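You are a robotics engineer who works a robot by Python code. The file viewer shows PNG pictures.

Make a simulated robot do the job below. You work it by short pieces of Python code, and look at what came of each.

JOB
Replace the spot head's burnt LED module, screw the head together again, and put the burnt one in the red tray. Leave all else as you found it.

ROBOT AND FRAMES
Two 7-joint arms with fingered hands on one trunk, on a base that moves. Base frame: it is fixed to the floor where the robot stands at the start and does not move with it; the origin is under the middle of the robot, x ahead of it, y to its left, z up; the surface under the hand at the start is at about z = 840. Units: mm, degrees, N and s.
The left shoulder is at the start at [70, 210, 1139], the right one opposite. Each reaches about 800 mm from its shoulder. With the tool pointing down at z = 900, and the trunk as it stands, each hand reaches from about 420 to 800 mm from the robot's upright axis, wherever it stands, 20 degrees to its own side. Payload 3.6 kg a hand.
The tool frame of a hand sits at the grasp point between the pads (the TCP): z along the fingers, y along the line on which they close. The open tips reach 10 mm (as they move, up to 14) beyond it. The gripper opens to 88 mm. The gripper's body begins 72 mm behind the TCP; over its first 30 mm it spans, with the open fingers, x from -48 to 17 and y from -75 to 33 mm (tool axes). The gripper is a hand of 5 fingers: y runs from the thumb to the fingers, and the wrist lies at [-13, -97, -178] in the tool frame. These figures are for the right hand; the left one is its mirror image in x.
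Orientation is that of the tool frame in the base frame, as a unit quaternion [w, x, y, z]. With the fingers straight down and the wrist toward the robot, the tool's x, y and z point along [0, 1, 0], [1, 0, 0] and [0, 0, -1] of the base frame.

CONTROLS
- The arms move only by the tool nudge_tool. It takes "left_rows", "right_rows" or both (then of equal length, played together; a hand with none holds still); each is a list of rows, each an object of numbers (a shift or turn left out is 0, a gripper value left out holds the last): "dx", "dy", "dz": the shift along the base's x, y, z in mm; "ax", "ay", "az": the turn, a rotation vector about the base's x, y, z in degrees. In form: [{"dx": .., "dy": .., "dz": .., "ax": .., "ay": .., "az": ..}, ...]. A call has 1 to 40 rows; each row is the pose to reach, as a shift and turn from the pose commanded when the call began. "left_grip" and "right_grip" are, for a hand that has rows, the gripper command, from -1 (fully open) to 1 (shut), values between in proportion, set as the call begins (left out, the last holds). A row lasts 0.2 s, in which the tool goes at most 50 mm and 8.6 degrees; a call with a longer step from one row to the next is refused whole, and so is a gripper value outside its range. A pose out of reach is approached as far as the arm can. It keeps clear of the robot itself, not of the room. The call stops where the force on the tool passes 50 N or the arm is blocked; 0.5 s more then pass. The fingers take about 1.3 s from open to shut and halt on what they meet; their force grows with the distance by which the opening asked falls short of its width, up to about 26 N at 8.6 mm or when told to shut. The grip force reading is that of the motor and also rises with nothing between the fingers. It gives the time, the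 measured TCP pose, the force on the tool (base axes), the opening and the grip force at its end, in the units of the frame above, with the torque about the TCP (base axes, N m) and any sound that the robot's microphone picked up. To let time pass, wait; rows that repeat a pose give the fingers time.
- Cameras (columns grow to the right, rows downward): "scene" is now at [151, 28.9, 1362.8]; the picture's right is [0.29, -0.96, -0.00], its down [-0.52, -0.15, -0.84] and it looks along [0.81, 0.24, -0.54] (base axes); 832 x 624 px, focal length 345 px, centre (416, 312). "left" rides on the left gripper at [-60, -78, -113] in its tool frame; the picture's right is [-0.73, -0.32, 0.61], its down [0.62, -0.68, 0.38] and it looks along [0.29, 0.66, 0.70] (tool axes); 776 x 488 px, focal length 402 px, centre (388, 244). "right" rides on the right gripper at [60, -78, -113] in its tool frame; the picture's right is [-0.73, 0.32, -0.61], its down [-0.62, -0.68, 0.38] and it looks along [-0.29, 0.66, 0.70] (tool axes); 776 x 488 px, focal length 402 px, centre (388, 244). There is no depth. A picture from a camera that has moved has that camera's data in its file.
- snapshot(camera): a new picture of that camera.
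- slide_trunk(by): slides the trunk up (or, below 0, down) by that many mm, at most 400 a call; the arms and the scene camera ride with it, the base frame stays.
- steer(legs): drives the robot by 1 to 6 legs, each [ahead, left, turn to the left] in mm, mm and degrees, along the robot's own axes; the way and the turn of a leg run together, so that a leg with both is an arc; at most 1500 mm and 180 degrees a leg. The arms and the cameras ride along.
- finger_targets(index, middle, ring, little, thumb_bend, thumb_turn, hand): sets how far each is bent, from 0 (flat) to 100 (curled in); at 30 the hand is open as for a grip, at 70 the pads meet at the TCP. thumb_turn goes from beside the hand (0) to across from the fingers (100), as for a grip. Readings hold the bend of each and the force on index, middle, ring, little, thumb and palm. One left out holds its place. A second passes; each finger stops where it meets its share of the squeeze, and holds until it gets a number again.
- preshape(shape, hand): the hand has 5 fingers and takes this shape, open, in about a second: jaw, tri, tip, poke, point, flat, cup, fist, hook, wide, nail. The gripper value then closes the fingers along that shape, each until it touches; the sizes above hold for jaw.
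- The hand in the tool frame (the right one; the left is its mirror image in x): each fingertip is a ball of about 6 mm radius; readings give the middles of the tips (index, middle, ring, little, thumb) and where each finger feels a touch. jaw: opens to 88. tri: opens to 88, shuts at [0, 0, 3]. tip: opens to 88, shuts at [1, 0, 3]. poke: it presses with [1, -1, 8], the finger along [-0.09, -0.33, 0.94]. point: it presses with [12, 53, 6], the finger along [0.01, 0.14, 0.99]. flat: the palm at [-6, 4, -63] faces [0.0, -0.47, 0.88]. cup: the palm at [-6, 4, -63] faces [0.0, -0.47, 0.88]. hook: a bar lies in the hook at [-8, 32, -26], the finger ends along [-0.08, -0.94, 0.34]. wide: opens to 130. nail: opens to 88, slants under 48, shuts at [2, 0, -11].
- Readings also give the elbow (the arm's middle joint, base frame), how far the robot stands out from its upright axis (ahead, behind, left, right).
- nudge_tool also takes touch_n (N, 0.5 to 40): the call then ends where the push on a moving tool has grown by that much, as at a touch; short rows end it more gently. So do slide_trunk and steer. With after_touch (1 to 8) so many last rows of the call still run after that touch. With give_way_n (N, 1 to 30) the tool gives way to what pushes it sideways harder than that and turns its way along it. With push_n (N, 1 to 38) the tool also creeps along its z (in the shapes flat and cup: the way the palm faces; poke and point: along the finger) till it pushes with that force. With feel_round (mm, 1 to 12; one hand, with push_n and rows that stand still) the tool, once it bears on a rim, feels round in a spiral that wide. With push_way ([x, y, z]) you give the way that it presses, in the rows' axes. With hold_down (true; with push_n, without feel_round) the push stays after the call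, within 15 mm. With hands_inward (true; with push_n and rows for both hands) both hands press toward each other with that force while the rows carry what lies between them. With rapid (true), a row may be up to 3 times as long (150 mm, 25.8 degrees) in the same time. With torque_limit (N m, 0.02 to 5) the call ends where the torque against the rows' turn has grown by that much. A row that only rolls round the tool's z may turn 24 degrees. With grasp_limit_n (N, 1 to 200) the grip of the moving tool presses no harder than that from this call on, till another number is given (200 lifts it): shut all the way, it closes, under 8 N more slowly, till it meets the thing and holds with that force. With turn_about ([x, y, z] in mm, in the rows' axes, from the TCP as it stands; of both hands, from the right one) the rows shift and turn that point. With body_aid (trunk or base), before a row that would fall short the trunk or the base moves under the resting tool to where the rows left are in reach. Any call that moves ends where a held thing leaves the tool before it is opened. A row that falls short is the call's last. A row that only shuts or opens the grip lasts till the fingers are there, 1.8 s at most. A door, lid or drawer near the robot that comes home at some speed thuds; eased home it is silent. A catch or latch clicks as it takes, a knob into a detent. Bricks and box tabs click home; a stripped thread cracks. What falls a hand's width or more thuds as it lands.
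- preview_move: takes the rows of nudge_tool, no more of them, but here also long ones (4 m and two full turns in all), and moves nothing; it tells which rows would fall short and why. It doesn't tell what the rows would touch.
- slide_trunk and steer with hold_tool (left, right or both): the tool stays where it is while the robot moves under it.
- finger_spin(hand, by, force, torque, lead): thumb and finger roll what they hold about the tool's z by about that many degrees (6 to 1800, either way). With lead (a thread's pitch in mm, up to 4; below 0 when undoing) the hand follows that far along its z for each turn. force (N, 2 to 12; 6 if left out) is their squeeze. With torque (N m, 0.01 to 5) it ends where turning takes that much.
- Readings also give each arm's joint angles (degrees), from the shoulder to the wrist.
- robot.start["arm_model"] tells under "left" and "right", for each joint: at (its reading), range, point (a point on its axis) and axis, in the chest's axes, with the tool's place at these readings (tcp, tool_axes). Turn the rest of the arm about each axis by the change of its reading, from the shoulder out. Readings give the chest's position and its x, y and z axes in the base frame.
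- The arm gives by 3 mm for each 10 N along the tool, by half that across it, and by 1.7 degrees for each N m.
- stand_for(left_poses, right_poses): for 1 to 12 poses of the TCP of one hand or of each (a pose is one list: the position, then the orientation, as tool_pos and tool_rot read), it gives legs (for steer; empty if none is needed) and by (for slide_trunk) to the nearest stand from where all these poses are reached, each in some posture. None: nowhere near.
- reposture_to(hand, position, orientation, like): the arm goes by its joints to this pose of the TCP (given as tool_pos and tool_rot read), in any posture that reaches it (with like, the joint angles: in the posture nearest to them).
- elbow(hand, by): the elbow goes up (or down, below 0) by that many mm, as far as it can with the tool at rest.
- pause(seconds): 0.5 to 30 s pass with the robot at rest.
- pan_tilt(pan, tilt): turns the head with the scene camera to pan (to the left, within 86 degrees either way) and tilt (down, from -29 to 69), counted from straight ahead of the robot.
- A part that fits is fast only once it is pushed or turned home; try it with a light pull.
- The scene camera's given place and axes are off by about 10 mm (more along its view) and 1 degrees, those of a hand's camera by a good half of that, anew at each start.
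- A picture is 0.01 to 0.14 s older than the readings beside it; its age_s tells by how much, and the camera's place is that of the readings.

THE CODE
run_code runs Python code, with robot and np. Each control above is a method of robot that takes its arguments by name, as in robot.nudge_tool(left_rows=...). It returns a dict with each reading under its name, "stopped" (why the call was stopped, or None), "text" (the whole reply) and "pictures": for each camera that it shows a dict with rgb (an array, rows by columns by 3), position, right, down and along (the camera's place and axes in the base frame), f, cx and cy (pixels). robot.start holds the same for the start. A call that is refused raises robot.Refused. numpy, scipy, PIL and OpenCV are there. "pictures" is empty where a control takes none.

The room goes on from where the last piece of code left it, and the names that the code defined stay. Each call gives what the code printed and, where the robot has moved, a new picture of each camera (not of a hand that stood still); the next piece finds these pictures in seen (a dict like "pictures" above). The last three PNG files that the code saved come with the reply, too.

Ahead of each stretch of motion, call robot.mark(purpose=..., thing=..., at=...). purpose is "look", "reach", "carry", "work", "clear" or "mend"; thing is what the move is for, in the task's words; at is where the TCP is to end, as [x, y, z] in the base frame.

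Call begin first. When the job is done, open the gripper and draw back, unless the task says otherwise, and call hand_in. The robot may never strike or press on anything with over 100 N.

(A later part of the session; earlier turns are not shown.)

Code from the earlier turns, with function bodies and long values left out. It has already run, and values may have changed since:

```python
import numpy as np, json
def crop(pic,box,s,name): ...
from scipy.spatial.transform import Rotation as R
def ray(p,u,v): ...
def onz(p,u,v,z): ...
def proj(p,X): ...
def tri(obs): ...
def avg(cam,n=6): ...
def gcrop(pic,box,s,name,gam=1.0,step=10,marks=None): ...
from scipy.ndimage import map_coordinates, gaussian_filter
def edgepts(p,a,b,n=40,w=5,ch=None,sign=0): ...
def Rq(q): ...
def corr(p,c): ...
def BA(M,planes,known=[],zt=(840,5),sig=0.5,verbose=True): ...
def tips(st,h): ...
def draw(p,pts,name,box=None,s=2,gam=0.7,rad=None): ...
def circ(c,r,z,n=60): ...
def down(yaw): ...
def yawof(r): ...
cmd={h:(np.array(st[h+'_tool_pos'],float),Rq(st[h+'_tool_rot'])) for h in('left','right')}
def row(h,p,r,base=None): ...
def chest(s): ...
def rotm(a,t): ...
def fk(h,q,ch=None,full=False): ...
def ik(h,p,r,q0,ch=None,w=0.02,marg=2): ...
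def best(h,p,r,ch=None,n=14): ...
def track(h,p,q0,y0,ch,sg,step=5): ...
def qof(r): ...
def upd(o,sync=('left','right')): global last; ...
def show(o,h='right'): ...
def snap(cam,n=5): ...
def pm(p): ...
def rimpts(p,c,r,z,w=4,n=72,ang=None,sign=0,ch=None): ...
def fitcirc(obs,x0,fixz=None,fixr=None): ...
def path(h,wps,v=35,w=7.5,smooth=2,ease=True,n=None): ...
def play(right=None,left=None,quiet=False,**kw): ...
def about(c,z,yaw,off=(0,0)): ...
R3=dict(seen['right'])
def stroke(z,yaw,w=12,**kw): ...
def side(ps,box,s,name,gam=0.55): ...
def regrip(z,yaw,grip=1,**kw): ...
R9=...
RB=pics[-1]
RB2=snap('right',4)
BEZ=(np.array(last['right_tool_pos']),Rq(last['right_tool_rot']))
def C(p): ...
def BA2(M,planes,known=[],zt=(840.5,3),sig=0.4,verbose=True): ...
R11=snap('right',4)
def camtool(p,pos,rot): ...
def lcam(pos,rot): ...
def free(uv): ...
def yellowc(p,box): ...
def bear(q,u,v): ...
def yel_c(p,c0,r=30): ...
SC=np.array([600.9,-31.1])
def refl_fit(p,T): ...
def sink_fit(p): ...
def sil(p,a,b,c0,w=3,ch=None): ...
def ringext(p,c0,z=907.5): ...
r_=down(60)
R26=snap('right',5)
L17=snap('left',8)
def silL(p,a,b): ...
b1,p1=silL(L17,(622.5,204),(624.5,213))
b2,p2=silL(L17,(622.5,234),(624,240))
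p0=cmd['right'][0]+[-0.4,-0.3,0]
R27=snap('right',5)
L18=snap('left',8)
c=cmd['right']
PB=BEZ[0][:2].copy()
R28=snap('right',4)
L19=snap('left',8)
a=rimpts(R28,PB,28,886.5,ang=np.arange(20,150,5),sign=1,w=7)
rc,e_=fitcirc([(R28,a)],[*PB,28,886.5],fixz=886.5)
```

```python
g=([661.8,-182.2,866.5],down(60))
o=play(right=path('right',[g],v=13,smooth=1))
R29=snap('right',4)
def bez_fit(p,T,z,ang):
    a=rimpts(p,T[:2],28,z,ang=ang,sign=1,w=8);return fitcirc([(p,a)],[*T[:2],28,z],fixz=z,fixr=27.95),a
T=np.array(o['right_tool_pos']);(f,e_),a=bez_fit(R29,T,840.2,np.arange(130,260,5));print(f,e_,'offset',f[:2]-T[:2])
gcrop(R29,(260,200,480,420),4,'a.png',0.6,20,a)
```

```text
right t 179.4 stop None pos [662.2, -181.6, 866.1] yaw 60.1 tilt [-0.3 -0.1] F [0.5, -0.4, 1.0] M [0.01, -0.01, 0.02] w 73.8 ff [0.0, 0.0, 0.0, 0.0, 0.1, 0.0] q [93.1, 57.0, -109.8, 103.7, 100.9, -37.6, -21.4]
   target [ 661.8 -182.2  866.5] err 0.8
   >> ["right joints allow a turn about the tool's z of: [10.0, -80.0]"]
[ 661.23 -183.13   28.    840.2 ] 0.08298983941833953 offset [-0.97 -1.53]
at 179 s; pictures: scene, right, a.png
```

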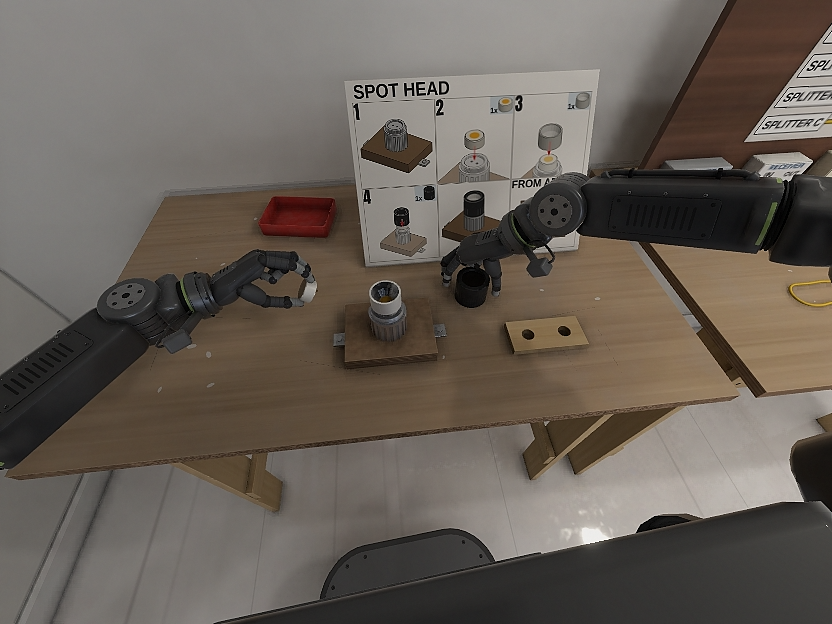

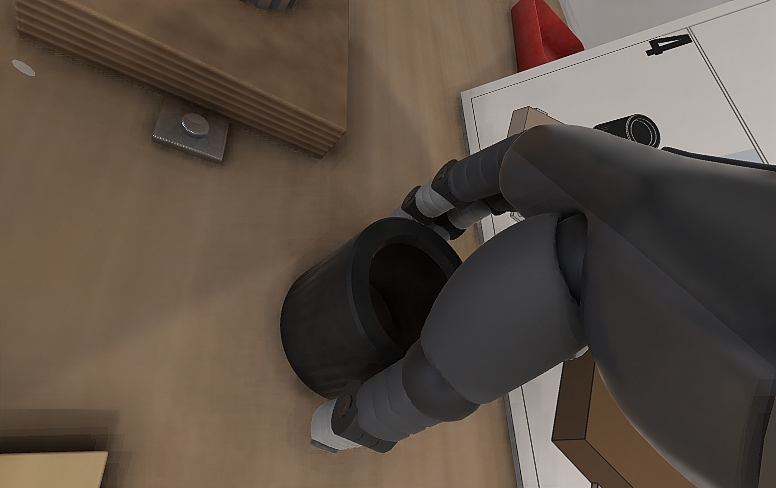

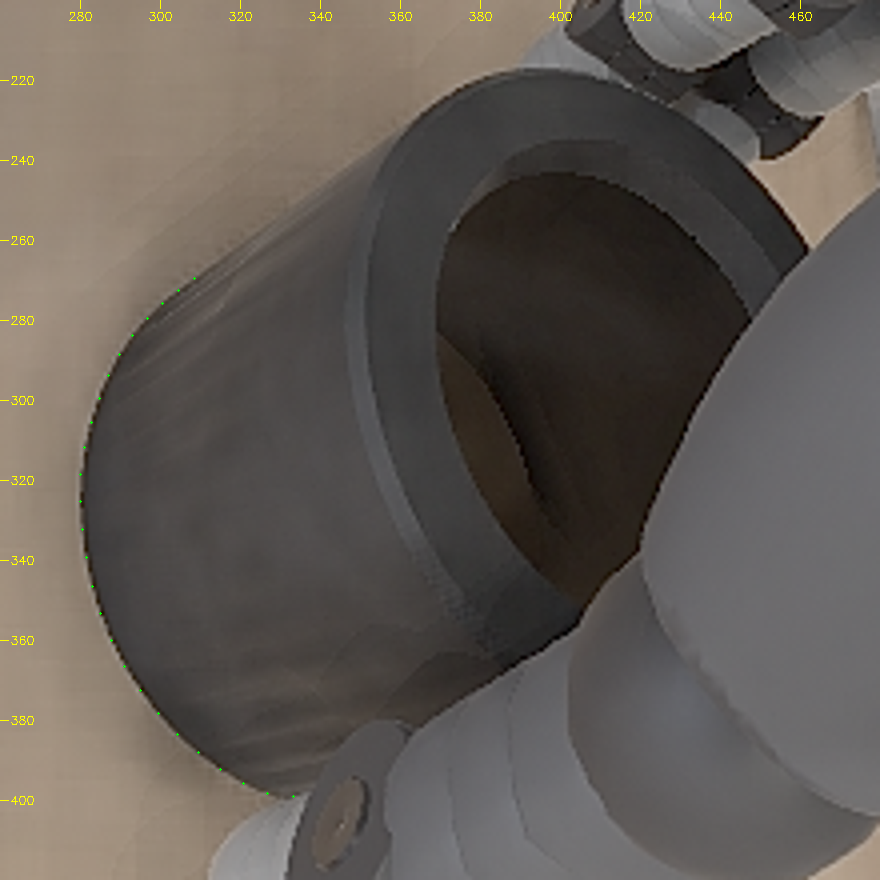

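```python
g=([661.1,-183.4,866.5],down(60))
o=play(right=[g]*6,right_grip=1,grasp_limit_n=200)
print(o['right_fingertips'],o['right_touch'],o.get('right_mean force'))
R30=snap('right',4);T=np.array(o['right_tool_pos']);(f,e_),a=bez_fit(R30,T,840.2,np.arange(130,235,5))
BO=Rq(o['right_tool_rot']).inv().apply(np.r_[f[:2]-T[:2],0])[:2];print(f,e_,'in tool',BO);ZB=T[2]-840.2
if o['right_finger forces'][4]>15:
    robot.mark(purpose='carry',thing="the spot head's bezel",at=[*SC,940])
    e=about(SC,982,135,BO)
    o=play(right=path('right',[([661.1,-183.4,925],down(62)),([645,-140,995],down(85)),about(SC,1000,130,BO),e],v=30,w=8)+[e])
    R31=snap('right',5);L20=snap('left',8)
    side([RB2,R31],(180,200,450,430),2.8,'a.png',0.6)
    gcrop(L20,(490,80,680,300),5,'b.png',0.8,10)
```

```text
right t 181.2 stop None pos [661.8, -181.7, 867.0] yaw 60.1 tilt [-0.3 -0.1] F [0.6, -0.2, 0.0] M [-0.01, -0.01, 0.01] w 43.8 ff [11.7, 12.6, 0.0, 0.0, 24.2, 0.1] q [93.1, 57.2, -109.7, 103.7, 101.0, -37.7, -21.6]
   target [ 661.1 -183.4  866.5] err 1.9
   >> ["right joints allow a turn about the tool's z of: [10.0, -80.0]"]
[[6.6, 28.6, 3.4], [-7.8, 29.2, 3.3], [-21.4, -6.1, -50.6], [-29.7, -7.4, -55.4], [1.3, -31.5, 3.1]] [[6.8, 25.9, 3.4], [-7.5, 25.9, 2.9], None, None, [0.5, -28.2, 3.4]] [-0.23, -0.09, 0.06]
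[ 661.03 -183.     28.    840.2 ] 0.07876843088006404 in tool [ 0.02 -1.51]
right t 185.4 stop None pos [600.0, -28.8, 982.9] yaw 135.2 tilt [-0.2 -0.1] F [-0.7, -0.7, -0.4] M [0.02, 0.03, 0.0] w 40.3 ff [12.1, 13.7, 0.0, 0.0, 25.0, 0.0] q [100.6, 26.9, -100.1, 87.8, 136.3, -77.6, -81.3]
   target [599.8 -30.  982. ] err 1.5
   >> ["right joints allow a turn about the tool's z of: [70.0, -20.0]"]
at 185 s; pictures: scene, right, a.png, b.png
```

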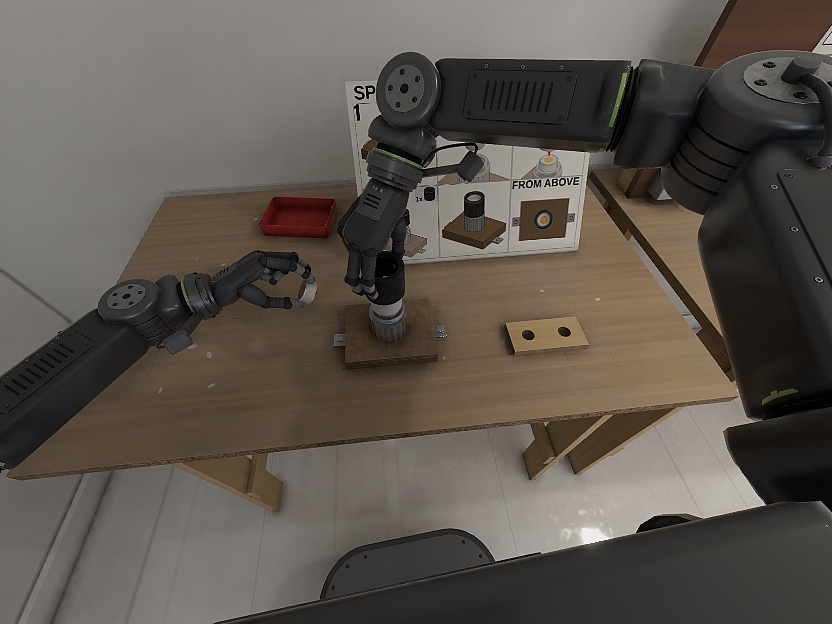

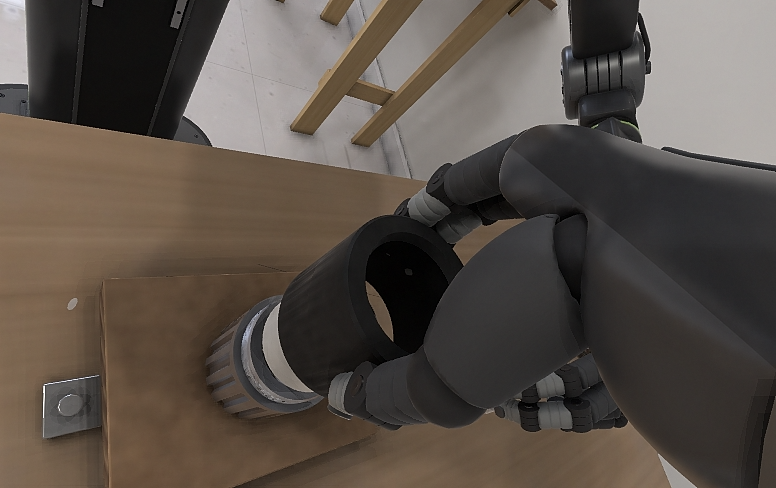

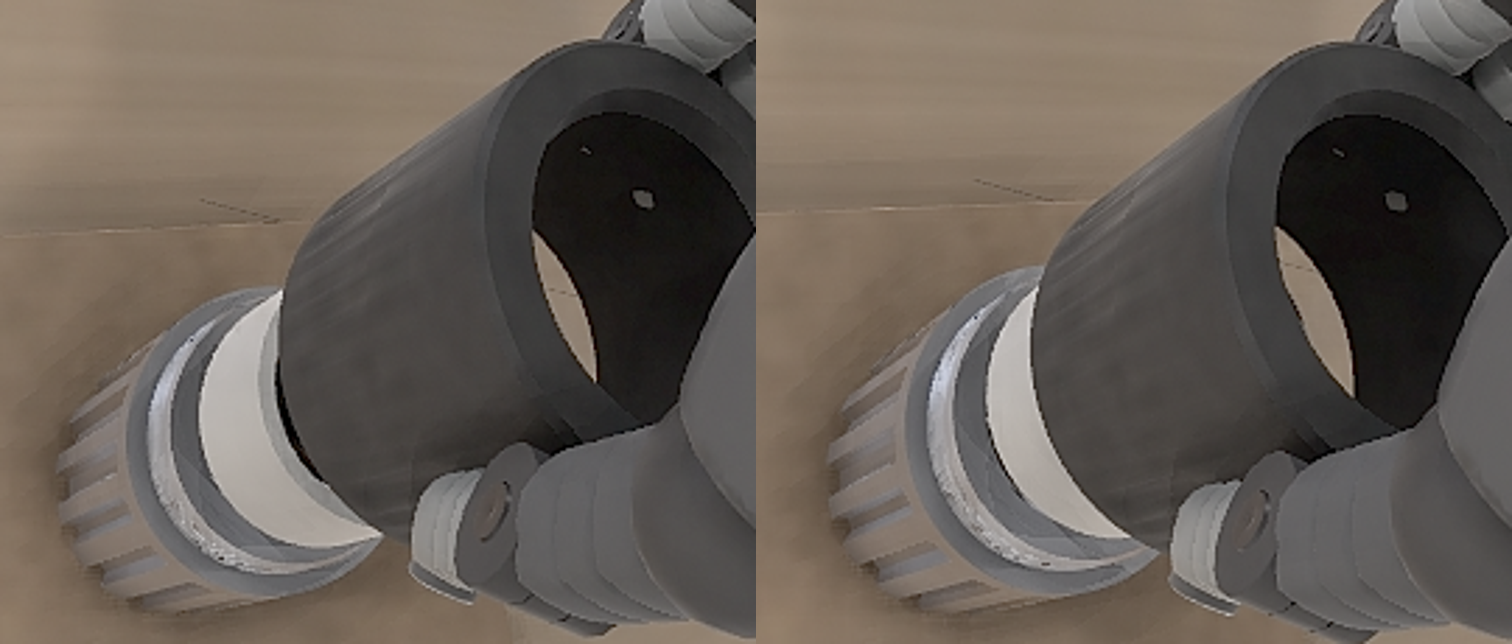

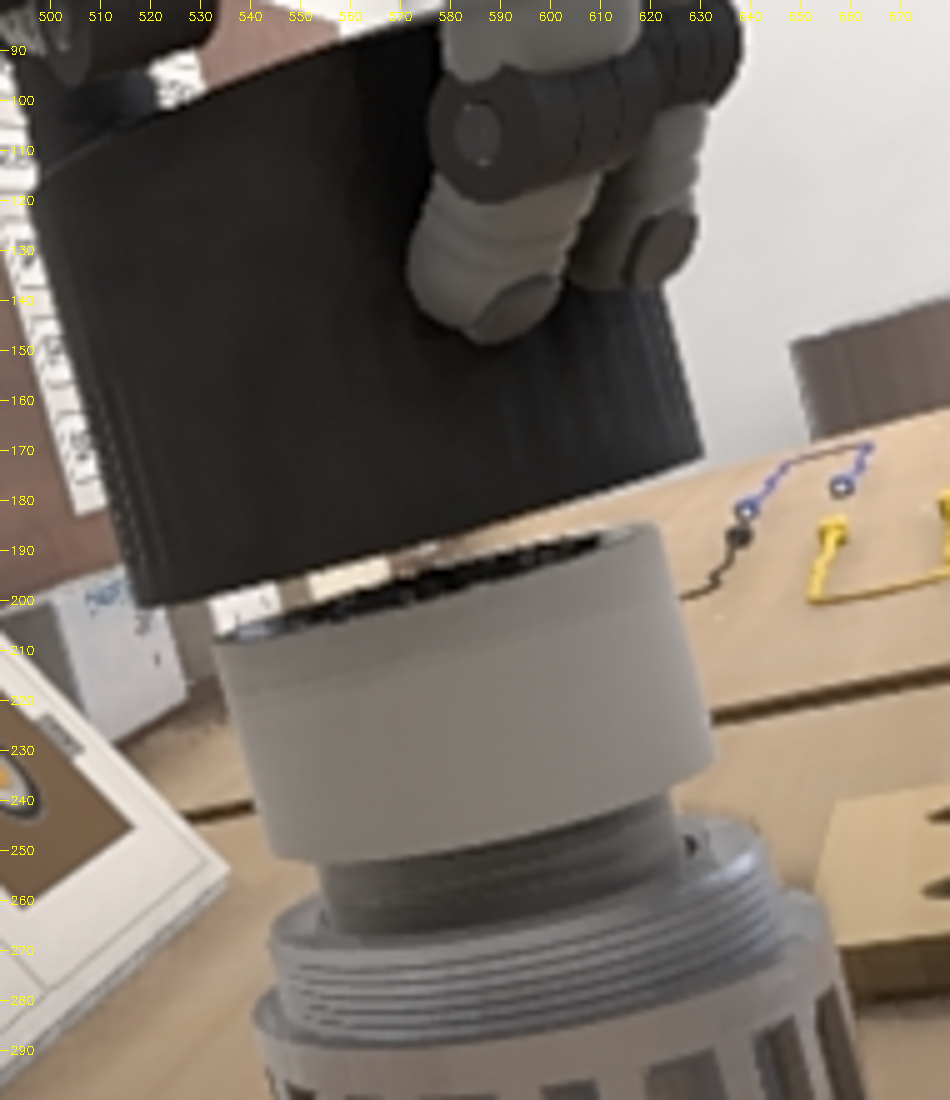

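```python
S7=snap('scene',10)
q=C(L20)
bR_,_=silL(L20,(623.5,145),(629.5,168));bL_,_=silL(L20,(498.5,122),(506,152))
rR,_=silL(L20,(624.5,197),(629,215));rL,_=silL(L20,(537.5,226),(542.5,245))
print('bezel width',(bL_-bR_)*233,'refl width',(rL-rR)*233,'lateral',((bL_+bR_)/2-(rL+rR)/2)*233)
def zat(q,u,v,dist): o,d=ray(q,u,v);return o[2]+d[2]*dist/np.linalg.norm(d[:2])
zb=np.mean([zat(q,630.6,171,231.5),zat(q,517,201.5,231.5)]);print('bezel bottom z',zat(q,630.6,171,231.5),zat(q,517,201.5,231.5),'refl top',zat(q,621.5,184.8,232),zat(q,532.5,208,232),'refl bottom',zat(q,632.8,231,232),zat(q,544,250.5,232))
a=rimpts(R31,SC,28,zb,ang=np.arange(215,330,4),sign=1,w=7);fb,e1=fitcirc([(R31,a)],[*SC,28,zb],fixz=zb,fixr=27.95)
b=rimpts(R31,SC,21.7,926,ang=np.arange(235,335,4),sign=-1,w=6);fr,e2=fitcirc([(R31,b)],[*SC,21.7,926],fixz=926,fixr=21.7)
print(fb,e1,fr,e2,'bezel-refl',fb[:2]-fr[:2])
gcrop(R31,(200,250,360,430),5,'a.png',0.6,20,np.vstack([a,b]))
draw(S7,np.vstack([circ(SC,28,zb),circ(SC,21.7,926),circ(SC,28,907.5)]),'b.png',(355,260,420,345),11,0.6);
```

```text
bezel width 55.17560457563281 refl width 42.961757327176514 lateral 0.5569249471058195
bezel bottom z 955.407529921528 955.8447729648195 refl top 949.9249321186401 950.1158068124761 refl bottom 925.9917041348904 925.9242377421431
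[600.05 -31.39  28.   955.63] 0.032518196102579895 [599.46 -31.76  21.7  926.  ] 0.1283423457125125 bezel-refl [0.59 0.36]
at 185 s; pictures: a.png, b.png
```

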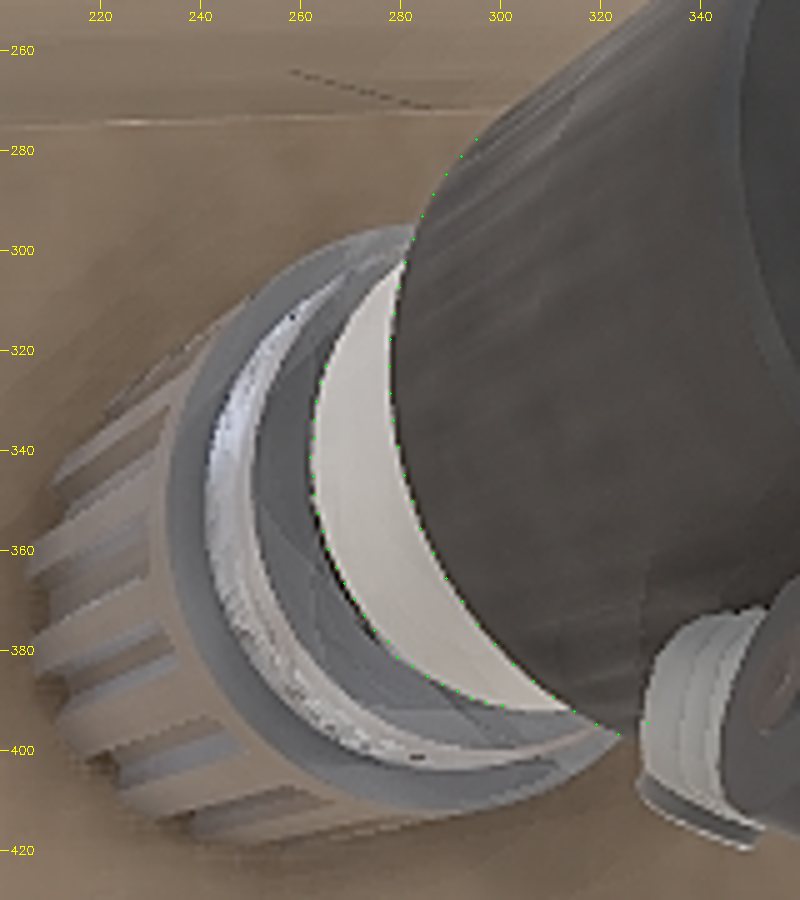

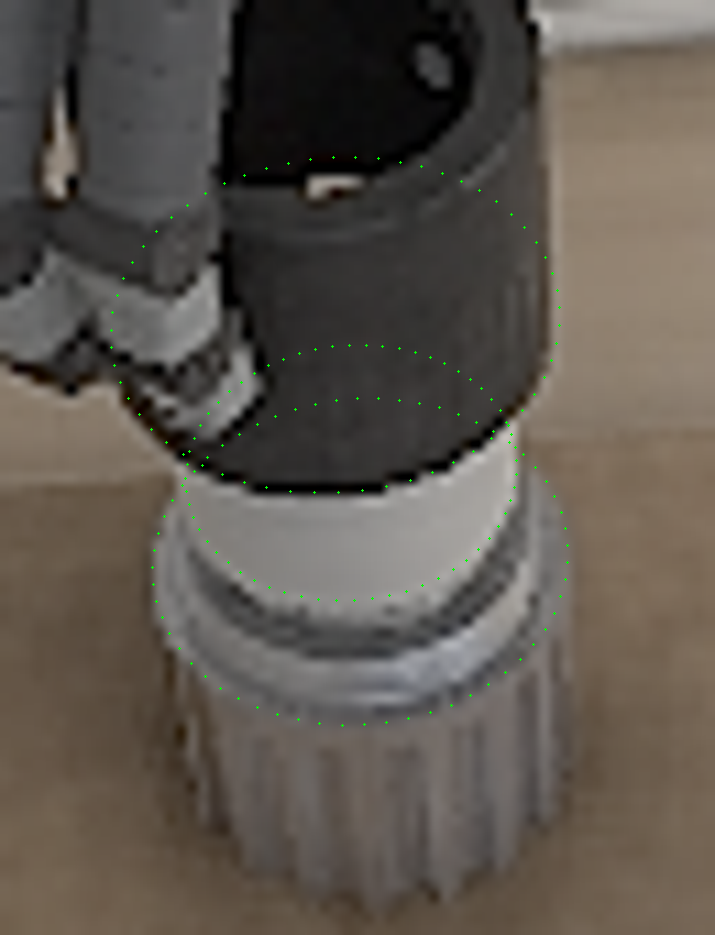

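```python
p0=cmd['right'][0]+[-0.3,-0.4,0];r_=cmd['right'][1]
zs=list(np.arange(3,34,4.0))+list(np.arange(34,48,1.3))
o=play(right=[(p0+[0,0,-k],r_) for k in zs],touch_n=3.5)
R32=snap('right',5);L21=snap('left',8)
side([R9,RB,R32],(230,200,400,420),3,'a.png')
gcrop(L21,(510,150,690,320),6,'b.png',0.7,10)
```

```text
right t 189.5 stop stopped in row 18 (right hand): the force on the tool changed by as much as was asked; the commanded pose now lies on the row's line, as far along as the tool got pos [600.2, -29.2, 938.9] yaw 135.2 tilt [-0.3 -0.1] F [1.0, 0.1, -0.6] M [0.01, 0.02, -0.04] w 40.5 ff [13.5, 13.0, 0.0, 0.0, 25.8, 0.1] q [95.8, 26.9, -100.9, 88.0, 132.6, -74.7, -82.8]
   target [599.5 -30.4 935. ] err 4.1
   >> ["right joints allow a turn about the tool's z of: [60.0, -30.0]", "stopped in row 18 (right hand): the force on the tool changed by as much as was asked; the commanded pose now lies on the row's line, as far along as the tool got"]
at 189 s; pictures: scene, right, a.png, b.png
```

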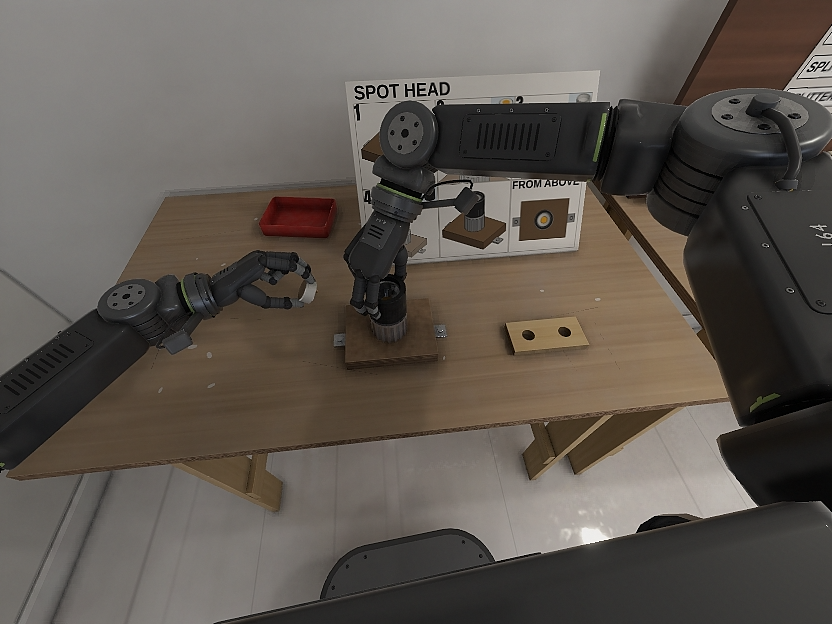

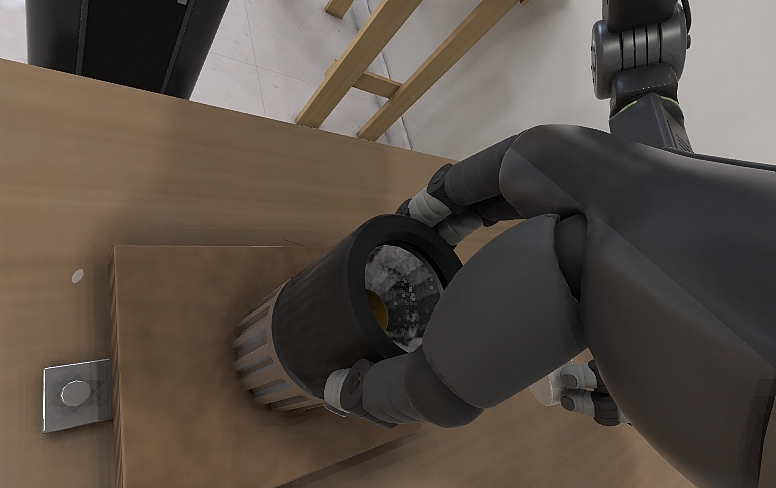

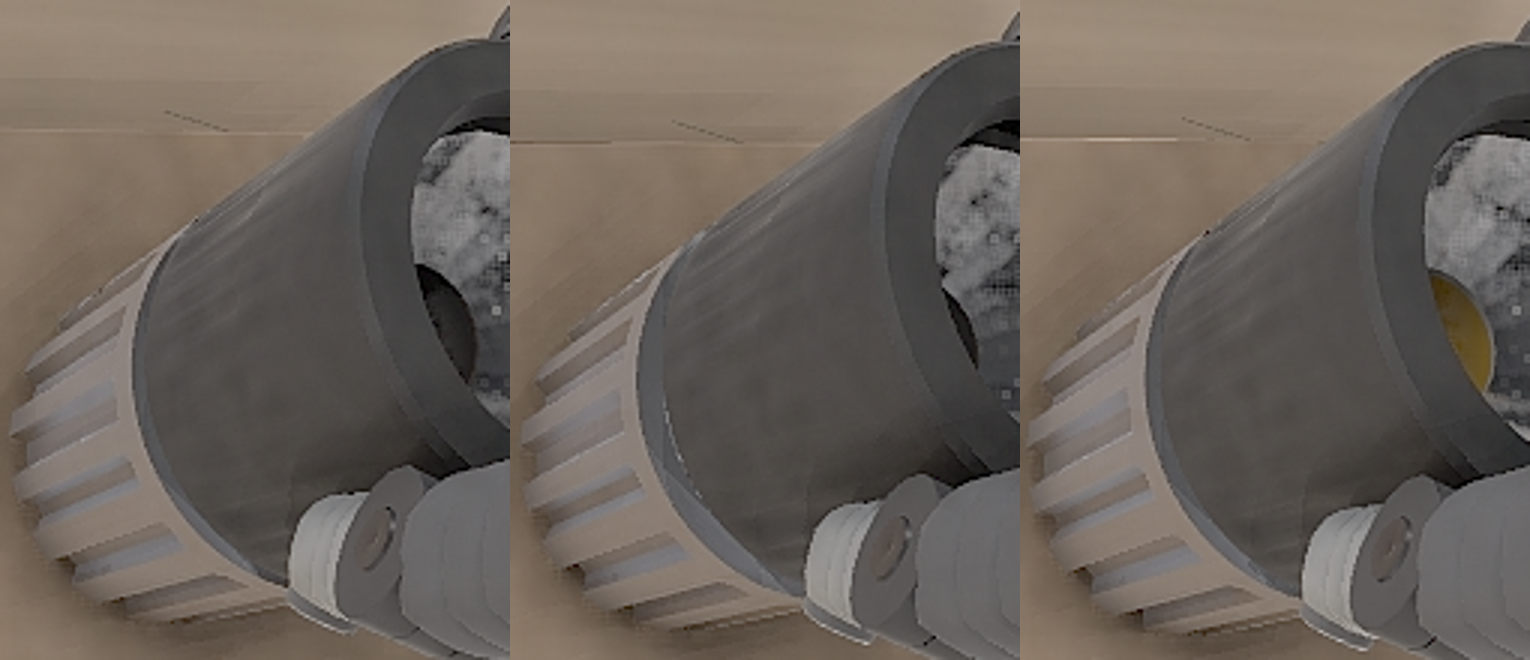

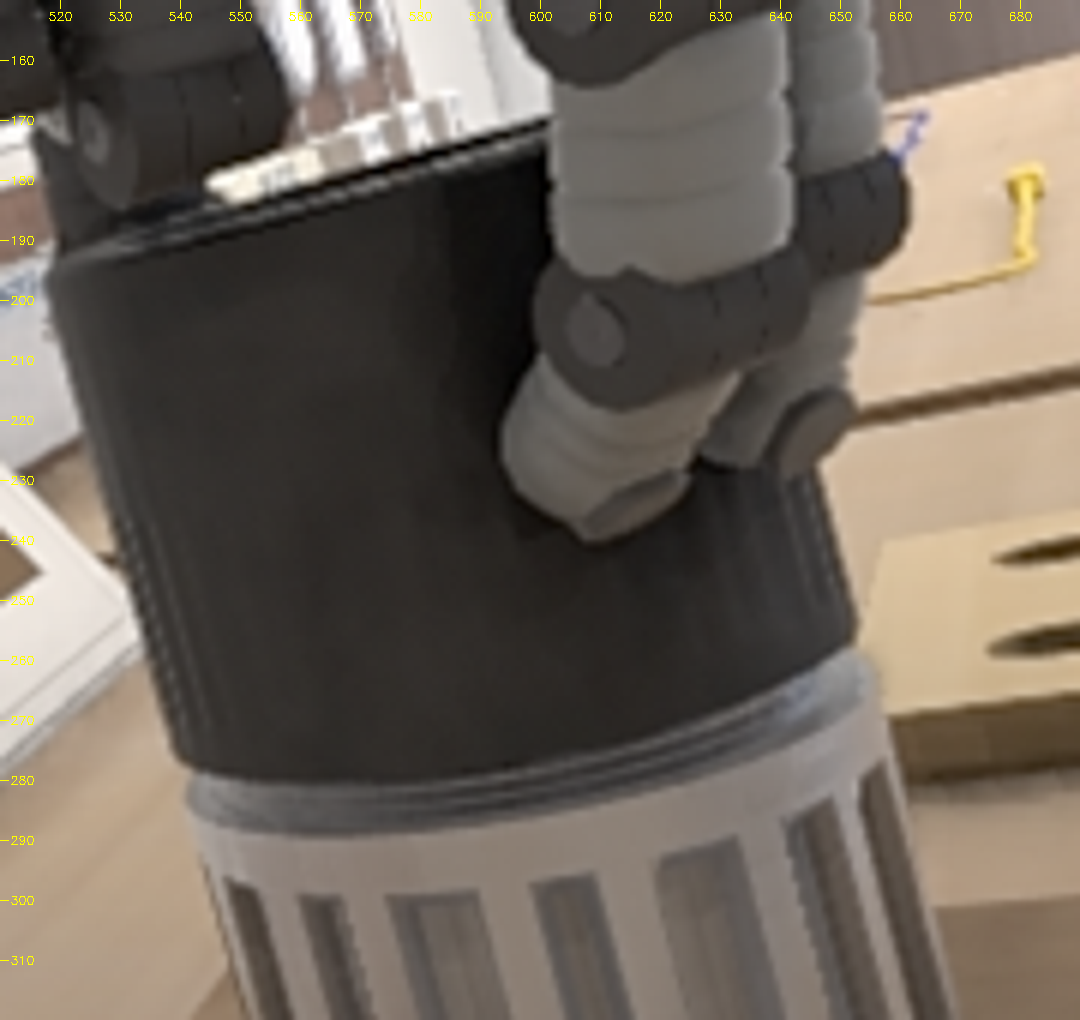

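```python
cmd['right']=(np.array([p0[0],p0[1],cmd['right'][0][2]]),r_)
HC2=(cmd['right'][0]+r_.apply([BO[0],BO[1],0]))[:2];print(HC2)
z0=cmd['right'][0][2]
def arc(c,y0,y1,z0,z1,off,w=10,hold=2):
    n=int(np.ceil(abs(y1-y0)/w));base=np.linspace(0,1,n+1);ts=np.r_[0,0,base,1,1];f=[ts[i:i+3].mean() for i in range(1,n+3)]
    out=[about(c,z0+(z1-z0)*t,y0+(y1-y0)*t,off) for t in f];return out+[out[-1]]*hold
pl=[about(HC2,z0-1.5,135,BO)]+arc(HC2,135,-48,z0-1.5,z0-2.4,BO,w=9)
print(robot.preview_move(right_rows=[row('right',*x) for x in pl])['text'])
robot.mark(purpose='work',thing="the spot head's bezel",at=[*SC,934])
o=play(right=pl,torque_limit=0.25);print(o.get('right_mean force'),o['right_touch'])
L22=snap('left',8);side([L21,L22],(510,200,690,320),4.2,'a.png',0.7)
```

```text
[600.6 -31.5]
right hand would fall short: row 23, 24, 25, 26 (row 23: joint 5, 6 at its end (1 is at the shoulder); short by 2.0 mm and 146.0 degrees; another posture of the arm reaches the last pose; with body_aid the robot looks for a place from which the rows are in reach)
right fingertips at the last pose, as now bent (base frame): [[626.0, -48.0, 934.0], [615.0, -57.0, 934.0], [583.0, -42.0, 992.0], [576.0, -49.0, 997.0], [581.0, -7.0, 935.0]]
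right t 194.9 stop None pos [600.2, -32.5, 939.1] yaw -47.5 tilt [-0.2 -0.2] F [-2.5, -2.4, 3.0] M [-0.02, -0.01, -0.01] w 40.4 ff [13.5, 13.1, 0.0, 0.1, 26.1, 0.1] q [127.5, 0.0, -129.3, 110.8, 94.5, -75.0, 145.5]
   target [601.6 -32.6 936.5] err 3.0
   >> ["right joints allow a turn about the tool's z of: [50.0, -100.0]"]
[-2.63, -2.34, 2.54] [[7.4, 26.4, 3.0], [-5.9, 24.7, 3.0], None, None, [0.9, -28.8, 2.2]]
at 195 s; pictures: scene, right, a.png
```

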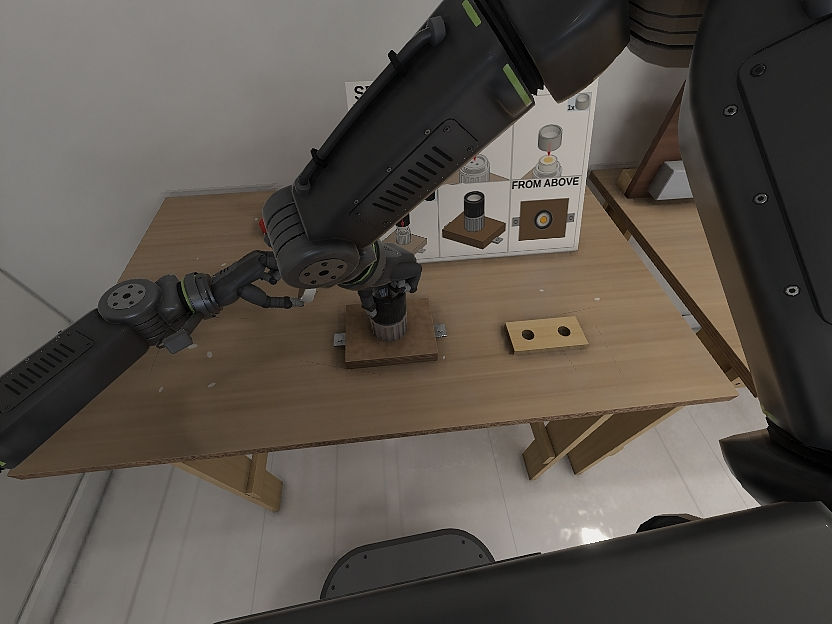

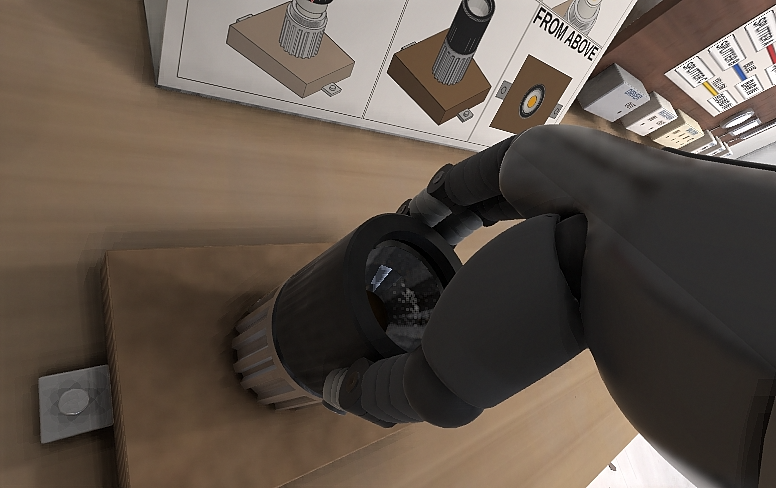

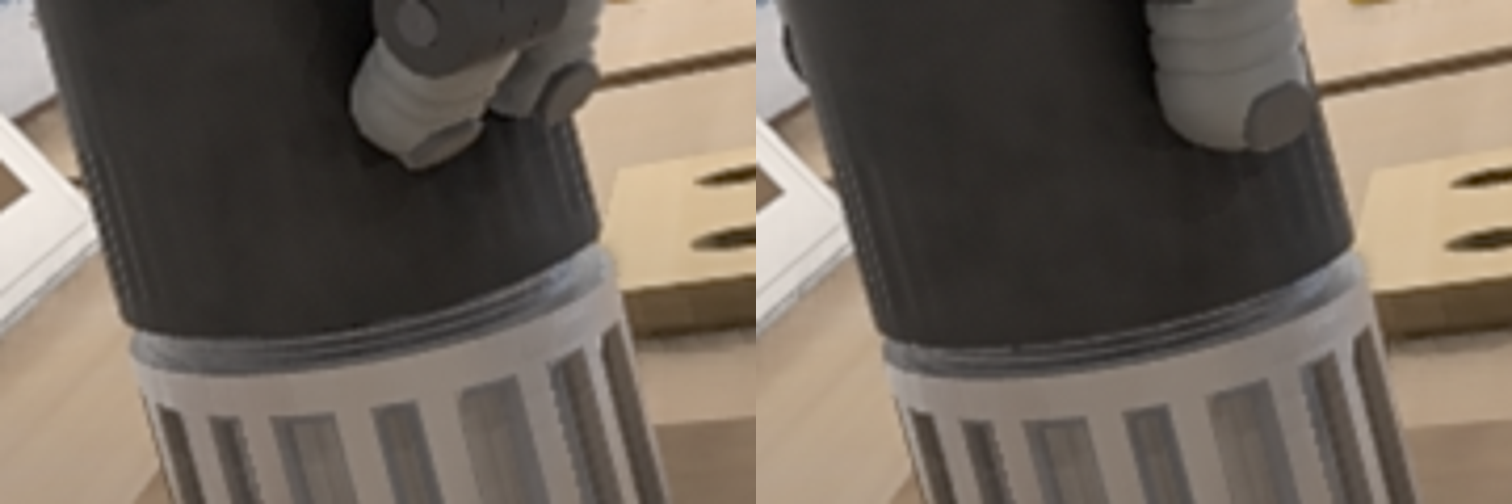

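```python
def gap(p):
    g=gaussian_filter(np.asarray(p['rgb'],float).mean(2),0.6);q=C(p);out=[]
    for a in(70,100,130):
        e=np.array([np.cos(np.radians(a)),np.sin(np.radians(a))]);zz=np.arange(898,920,.05);P_=np.c_[np.tile(SC+27.8*e,(len(zz),1)),zz];uv=proj(q,P_)
        pr=np.mean([map_coordinates(g,[uv[:,1]-.5-k*0.2,uv[:,0]-.5+k],order=1) for k in(-2,-1,0,1,2)],0)
        dark=np.median(pr[zz>917]);i=np.where(pr>dark+16)[0].max();out.append(zz[i])
    # reference: top of a fin groove / board corner
    return np.round(out,2)
def cornerz(p):
    pts,_=edgepts(p,(680,300),(725,296.7),8,3);q=C(p);return np.mean([zat(q,u,v,np.linalg.norm(onz(q,u,v,863.2)[:2]-q['position'][:2])) for u,v in pts]),np.mean(pts[:,1])
for p in(L21,L22): print(gap(p),cornerz(p)[1])
_row=row
def row(h,p,r,base=None):
    d=_row(h,p,r,base)
    if UNW and abs(d['az'])>150 and np.sign(d['az'])!=UNW:
        a=np.array([d['ax'],d['ay'],d['az']]);n=np.linalg.norm(a);a=a*(n-360)/n;d.update(ax=float(a[0]),ay=float(a[1]),az=float(a[2]))
    return d
UNW=0
HC2=np.array([600.3,-31.5])
def screw(z,y1=-48,lim=0.25,w=12):
    global UNW
    c=cmd['right'];y0=yawof(c[1]);UNW=1
    pl=[c]*2+arc(HC2,y0,135,c[0][2],z,(0,0),w=14,hold=0)
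    o=play(right=pl,right_grip=-0.65,quiet=True);UNW=0
    if o['stopped']: show(o);return o
    o=play(right=[pl[-1]]*5,right_grip=1)
    if o['stopped'] or o['right_finger forces'][4]<10: return o
    UNW=-1;o=play(right=arc(HC2,135,y1,z,z-1.5,(0,0),w=w),torque_limit=lim);UNW=0
    print(o.get('right_mean force'));p=snap('left',6);print('gap',gap(p),cornerz(p)[1]);LP.append(p);return o
LP=[L21,L22]
o=screw(937.5)
side(LP[-2:],(510,200,690,320),4.2,'a.png',0.7)
```

```text
[912.35 911.75 912.35] 298.10066952301963
[911.65 908.75 911.7 ] 298.68659614392345
   >> ["right joints allow a turn about the tool's z of: [60.0, -30.0]"]
right t 203.3 stop None pos [600.2, -31.2, 938.8] yaw 135.2 tilt [0. 0.] F [0.7, -0.3, 0.8] M [-0.05, -0.06, 0.02] w 41.7 ff [12.2, 12.6, 0.0, 0.0, 25.8, 0.0] q [95.0, 27.2, -100.4, 88.0, 131.7, -74.8, -82.9]
   target [600.3 -31.5 937.5] err 1.3
   >> ["right joints allow a turn about the tool's z of: [60.0, -30.0]"]
right t 207.5 stop None pos [600.4, -31.5, 937.1] yaw -47.9 tilt [-0.   0.1] F [0.5, -1.5, 2.7] M [-0.02, -0.05, 0.01] w 40.8 ff [13.7, 14.2, 0.1, 0.1, 25.9, 0.0] q [127.1, -0.1, -129.1, 110.8, 94.3, -75.2, 146.3]
   target [600.3 -31.5 936. ] err 1.1
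   >> ["right joints allow a turn about the tool's z of: [60.0, -100.0]"]
[-0.62, -1.12, 1.63]
gap [911.   908.9  910.85] 298.61179700082937
at 208 s; pictures: scene, a.png
```

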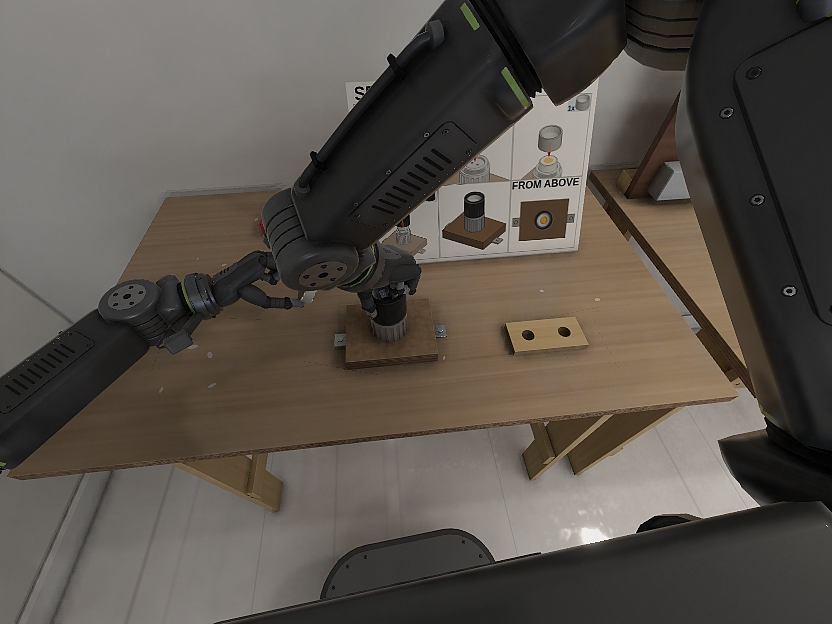

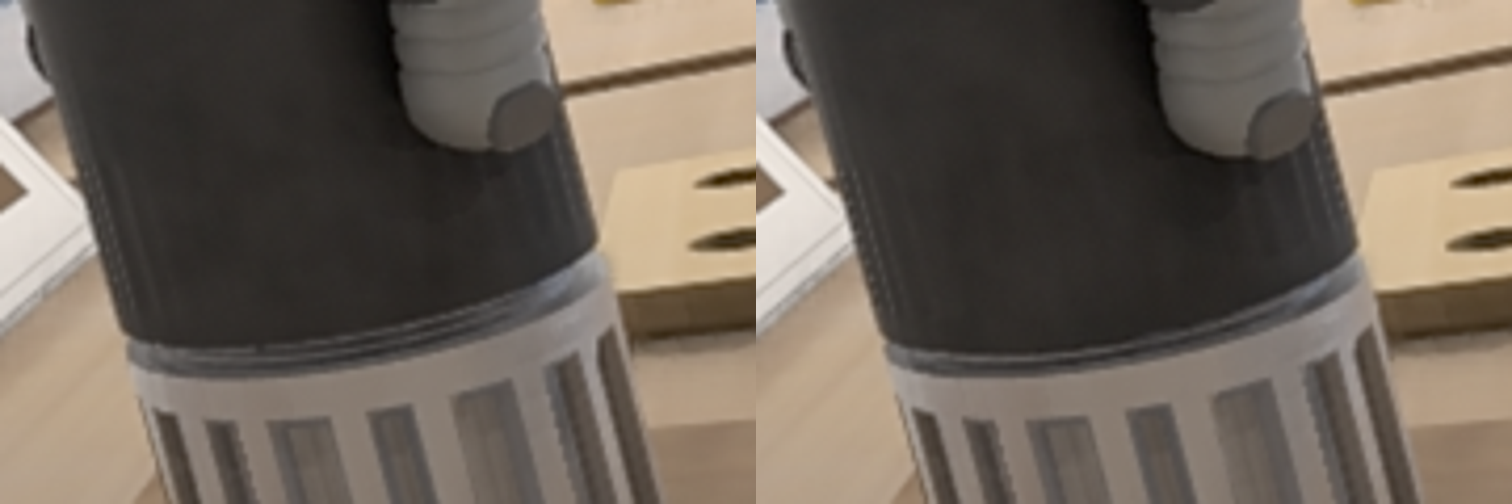

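```python
ns=2
for z in(936.7,936.0,935.2,934.5):
    o=screw(z);ns+=1
    if o['stopped'] or abs(yawof(Rq(o['right_tool_rot']))+48)>3: break
print(ns);side(LP[-3:],(510,200,690,320),2.8,'a.png',0.7)
```

```text
>> ["right joints allow a turn about the tool's z of: [60.0, -30.0]"]
right t 214.7 stop None pos [600.6, -30.6, 939.3] yaw 134.9 tilt [-0.1  0.1] F [1.7, 0.0, -0.3] M [-0.03, -0.02, -0.06] w 40.8 ff [12.4, 12.1, 0.0, 0.0, 26.1, 0.0] q [95.3, 27.4, -100.6, 88.2, 132.2, -74.5, -82.7]
   target [600.3 -31.5 936.7] err 2.8
   >> ["right joints allow a turn about the tool's z of: [60.0, -30.0]"]
right t 219.0 stop None pos [601.0, -30.3, 938.1] yaw -47.8 tilt [0.2 0.1] F [0.5, -0.8, 2.0] M [-0.04, -0.04, 0.0] w 40.6 ff [14.5, 13.2, 0.1, 0.0, 24.5, 0.0] q [126.5, 0.3, -128.5, 110.8, 93.6, -76.0, 146.4]
   target [600.3 -31.5 935.2] err 3.2
   >> ["right joints allow a turn about the tool's z of: [60.0, -100.0]"]
[0.92, -2.36, 1.55]
gap [908.65 908.85 910.2 ] 298.47466523849016
   >> ["right joints allow a turn about the tool's z of: [60.0, -30.0]"]
right t 226.9 stop None pos [600.8, -30.1, 938.0] yaw 135.3 tilt [-0.4 -0. ] F [-0.8, 0.5, 0.0] M [0.03, 0.02, 0.01] w 41.2 ff [12.5, 13.6, 0.1, 0.0, 25.8, 0.1] q [95.0, 27.1, -100.7, 87.8, 132.2, -74.8, -83.2]
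   target [600.3 -31.5 936. ] err 2.5
   >> ["right joints allow a turn about the tool's z of: [60.0, -30.0]"]
right t 231.5 stop None pos [600.6, -31.2, 934.8] yaw -47.9 tilt [0.3 0.1] F [2.3, -3.5, 1.3] M [0.01, -0.04, -0.07] w 40.4 ff [13.6, 14.6, 0.0, 0.0, 24.8, 0.1] q [126.5, 0.3, -128.4, 110.8, 93.7, -76.3, 146.5]
   target [600.3 -31.5 934.5] err 0.5
   >> ["right joints allow a turn about the tool's z of: [60.0, -100.0]"]
[1.57, -1.86, 1.12]
gap [908.6  908.4  909.45] 298.4247991430941
   >> ["right joints allow a turn about the tool's z of: [60.0, -30.0]"]
right t 239.0 stop None pos [599.4, -28.6, 935.4] yaw 135.0 tilt [-0.1 -0.1] F [-0.4, -0.4, -0.4] M [-0.04, -0.02, -0.07] w 41.4 ff [12.7, 13.6, 0.0, 0.0, 25.9, 0.0] q [96.1, 27.1, -101.8, 88.2, 132.8, -74.0, -83.4]
   target [600.3 -31.5 935.2] err 3.0
   >> ["right joints allow a turn about the tool's z of: [60.0, -30.0]"]
right t 243.1 stop None pos [601.1, -30.0, 936.0] yaw -47.7 tilt [ 0.3 -0.1] F [3.7, 0.3, 1.2] M [0.03, 0.01, 0.05] w 40.7 ff [13.9, 13.8, 0.0, 0.0, 25.0, 0.0] q [126.2, 0.3, -128.4, 110.9, 93.2, -76.5, 146.7]
   target [600.3 -31.5 933.7] err 2.9
   >> ["right joints allow a turn about the tool's z of: [60.0, -100.0]"]
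[2.66, -0.32, 1.13]
gap [908.5  908.55 909.2 ] 298.0632699514726
   >> ["right joints allow a turn about the tool's z of: [60.0, -30.0]"]
right t 250.5 stop None pos [600.2, -30.5, 935.4] yaw 135.2 tilt [-0.2 -0.1] F [-1.7, -1.7, -0.5] M [0.01, 0.0, 0.0] w 41.0 ff [12.6, 13.6, 0.1, 0.0, 25.5, 0.0] q [95.6, 27.1, -101.6, 88.1, 132.6, -74.0, -83.4]
   target [600.3 -31.5 934.5] err 1.3
   >> ["right joints allow a turn about the tool's z of: [60.0, -30.0]"]
right t 254.6 stop stopped in row 18 (right hand): the torque grew by the amount asked; the commanded pose is now the measured one pos [602.6, -28.8, 935.2] yaw -39.4 tilt [0.7 0.1] F [0.7, 3.1, 0.0] M [-0.04, 0.0, 0.47] w 39.0 ff [13.2, 13.8, 0.0, 0.0, 25.6, 0.0] q [126.2, 2.4, -128.1, 114.0, 87.2, -74.2, 142.9]
   target [600.3 -31.5 933. ] err 4.2
   >> ["right joints allow a turn about the tool's z of: [60.0, -90.0]", 'stopped in row 18 (right hand): the torque grew by the amount asked; the commanded pose is now the measured one']
None
gap [909.6  909.5  909.55] 298.6741296200745
6
at 255 s; pictures: scene, right, a.png
```

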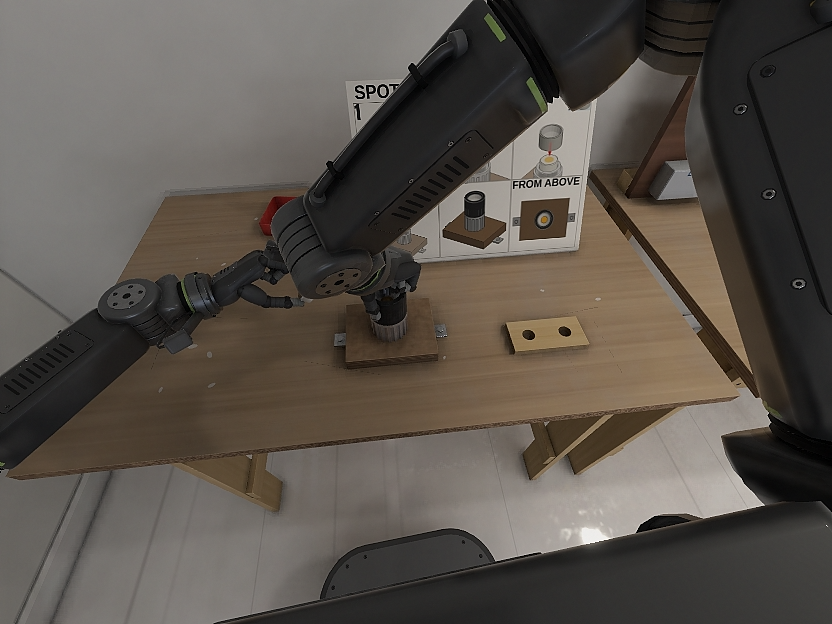

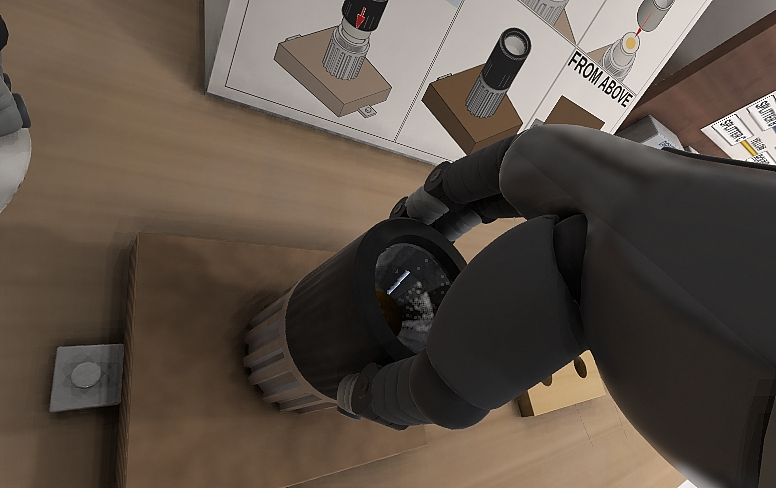

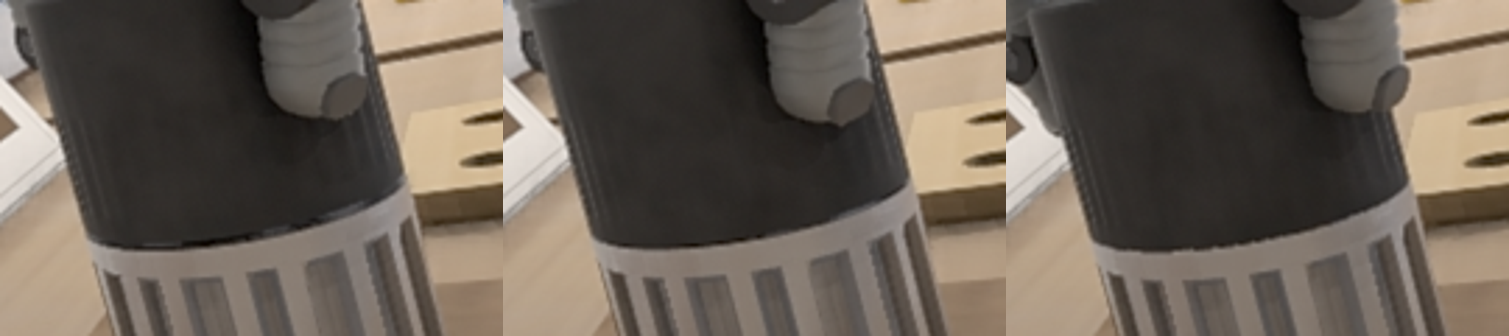

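```python
c=cmd['right'];y0=yawof(c[1])
pl=[(c[0],R.from_rotvec([0,0,-np.radians(a)])*c[1]) for a in np.arange(1.5,10.6,1.5)]
o=play(right=pl+[pl[-1]]*2,torque_limit=0.22);print(o.get('right_mean force'),o['right_touch'],o['right_fingertips'])
L23=snap('left',10);R33=snap('right',5)
side([LP[-1],L23],(510,200,690,320),4.2,'a.png',0.5)
side([R3,R33],(230,200,450,420),3.4,'b.png',0.55)
```

```text
right t 255.9 stop stopped in row 4 (right hand): the torque grew by the amount asked; the commanded pose is now the measured one pos [603.4, -28.1, 935.1] yaw -41.3 tilt [ 0.5 -0.2] F [3.5, 5.5, 0.7] M [0.0, 0.02, 0.65] w 39.1 ff [13.2, 13.7, 0.0, 0.0, 25.4, 0.0] q [126.4, 1.4, -128.5, 112.9, 88.9, -74.3, 143.6]
   target [602.6 -28.8 935.2] err 1.1
   >> ["right joints allow a turn about the tool's z of: [60.0, -90.0]", 'stopped in row 4 (right hand): the torque grew by the amount asked; the commanded pose is now the measured one']
None [[7.0, 25.4, 2.8], [-7.2, 26.9, 3.8], None, None, [0.4, -28.2, 3.5]] [[8.4, 26.4, 2.5], [-7.7, 29.9, 3.6], [-20.3, -3.7, -54.8], [-30.6, -5.3, -58.9], [0.4, -32.5, 2.1]]
at 256 s; pictures: scene, a.png, b.png
```

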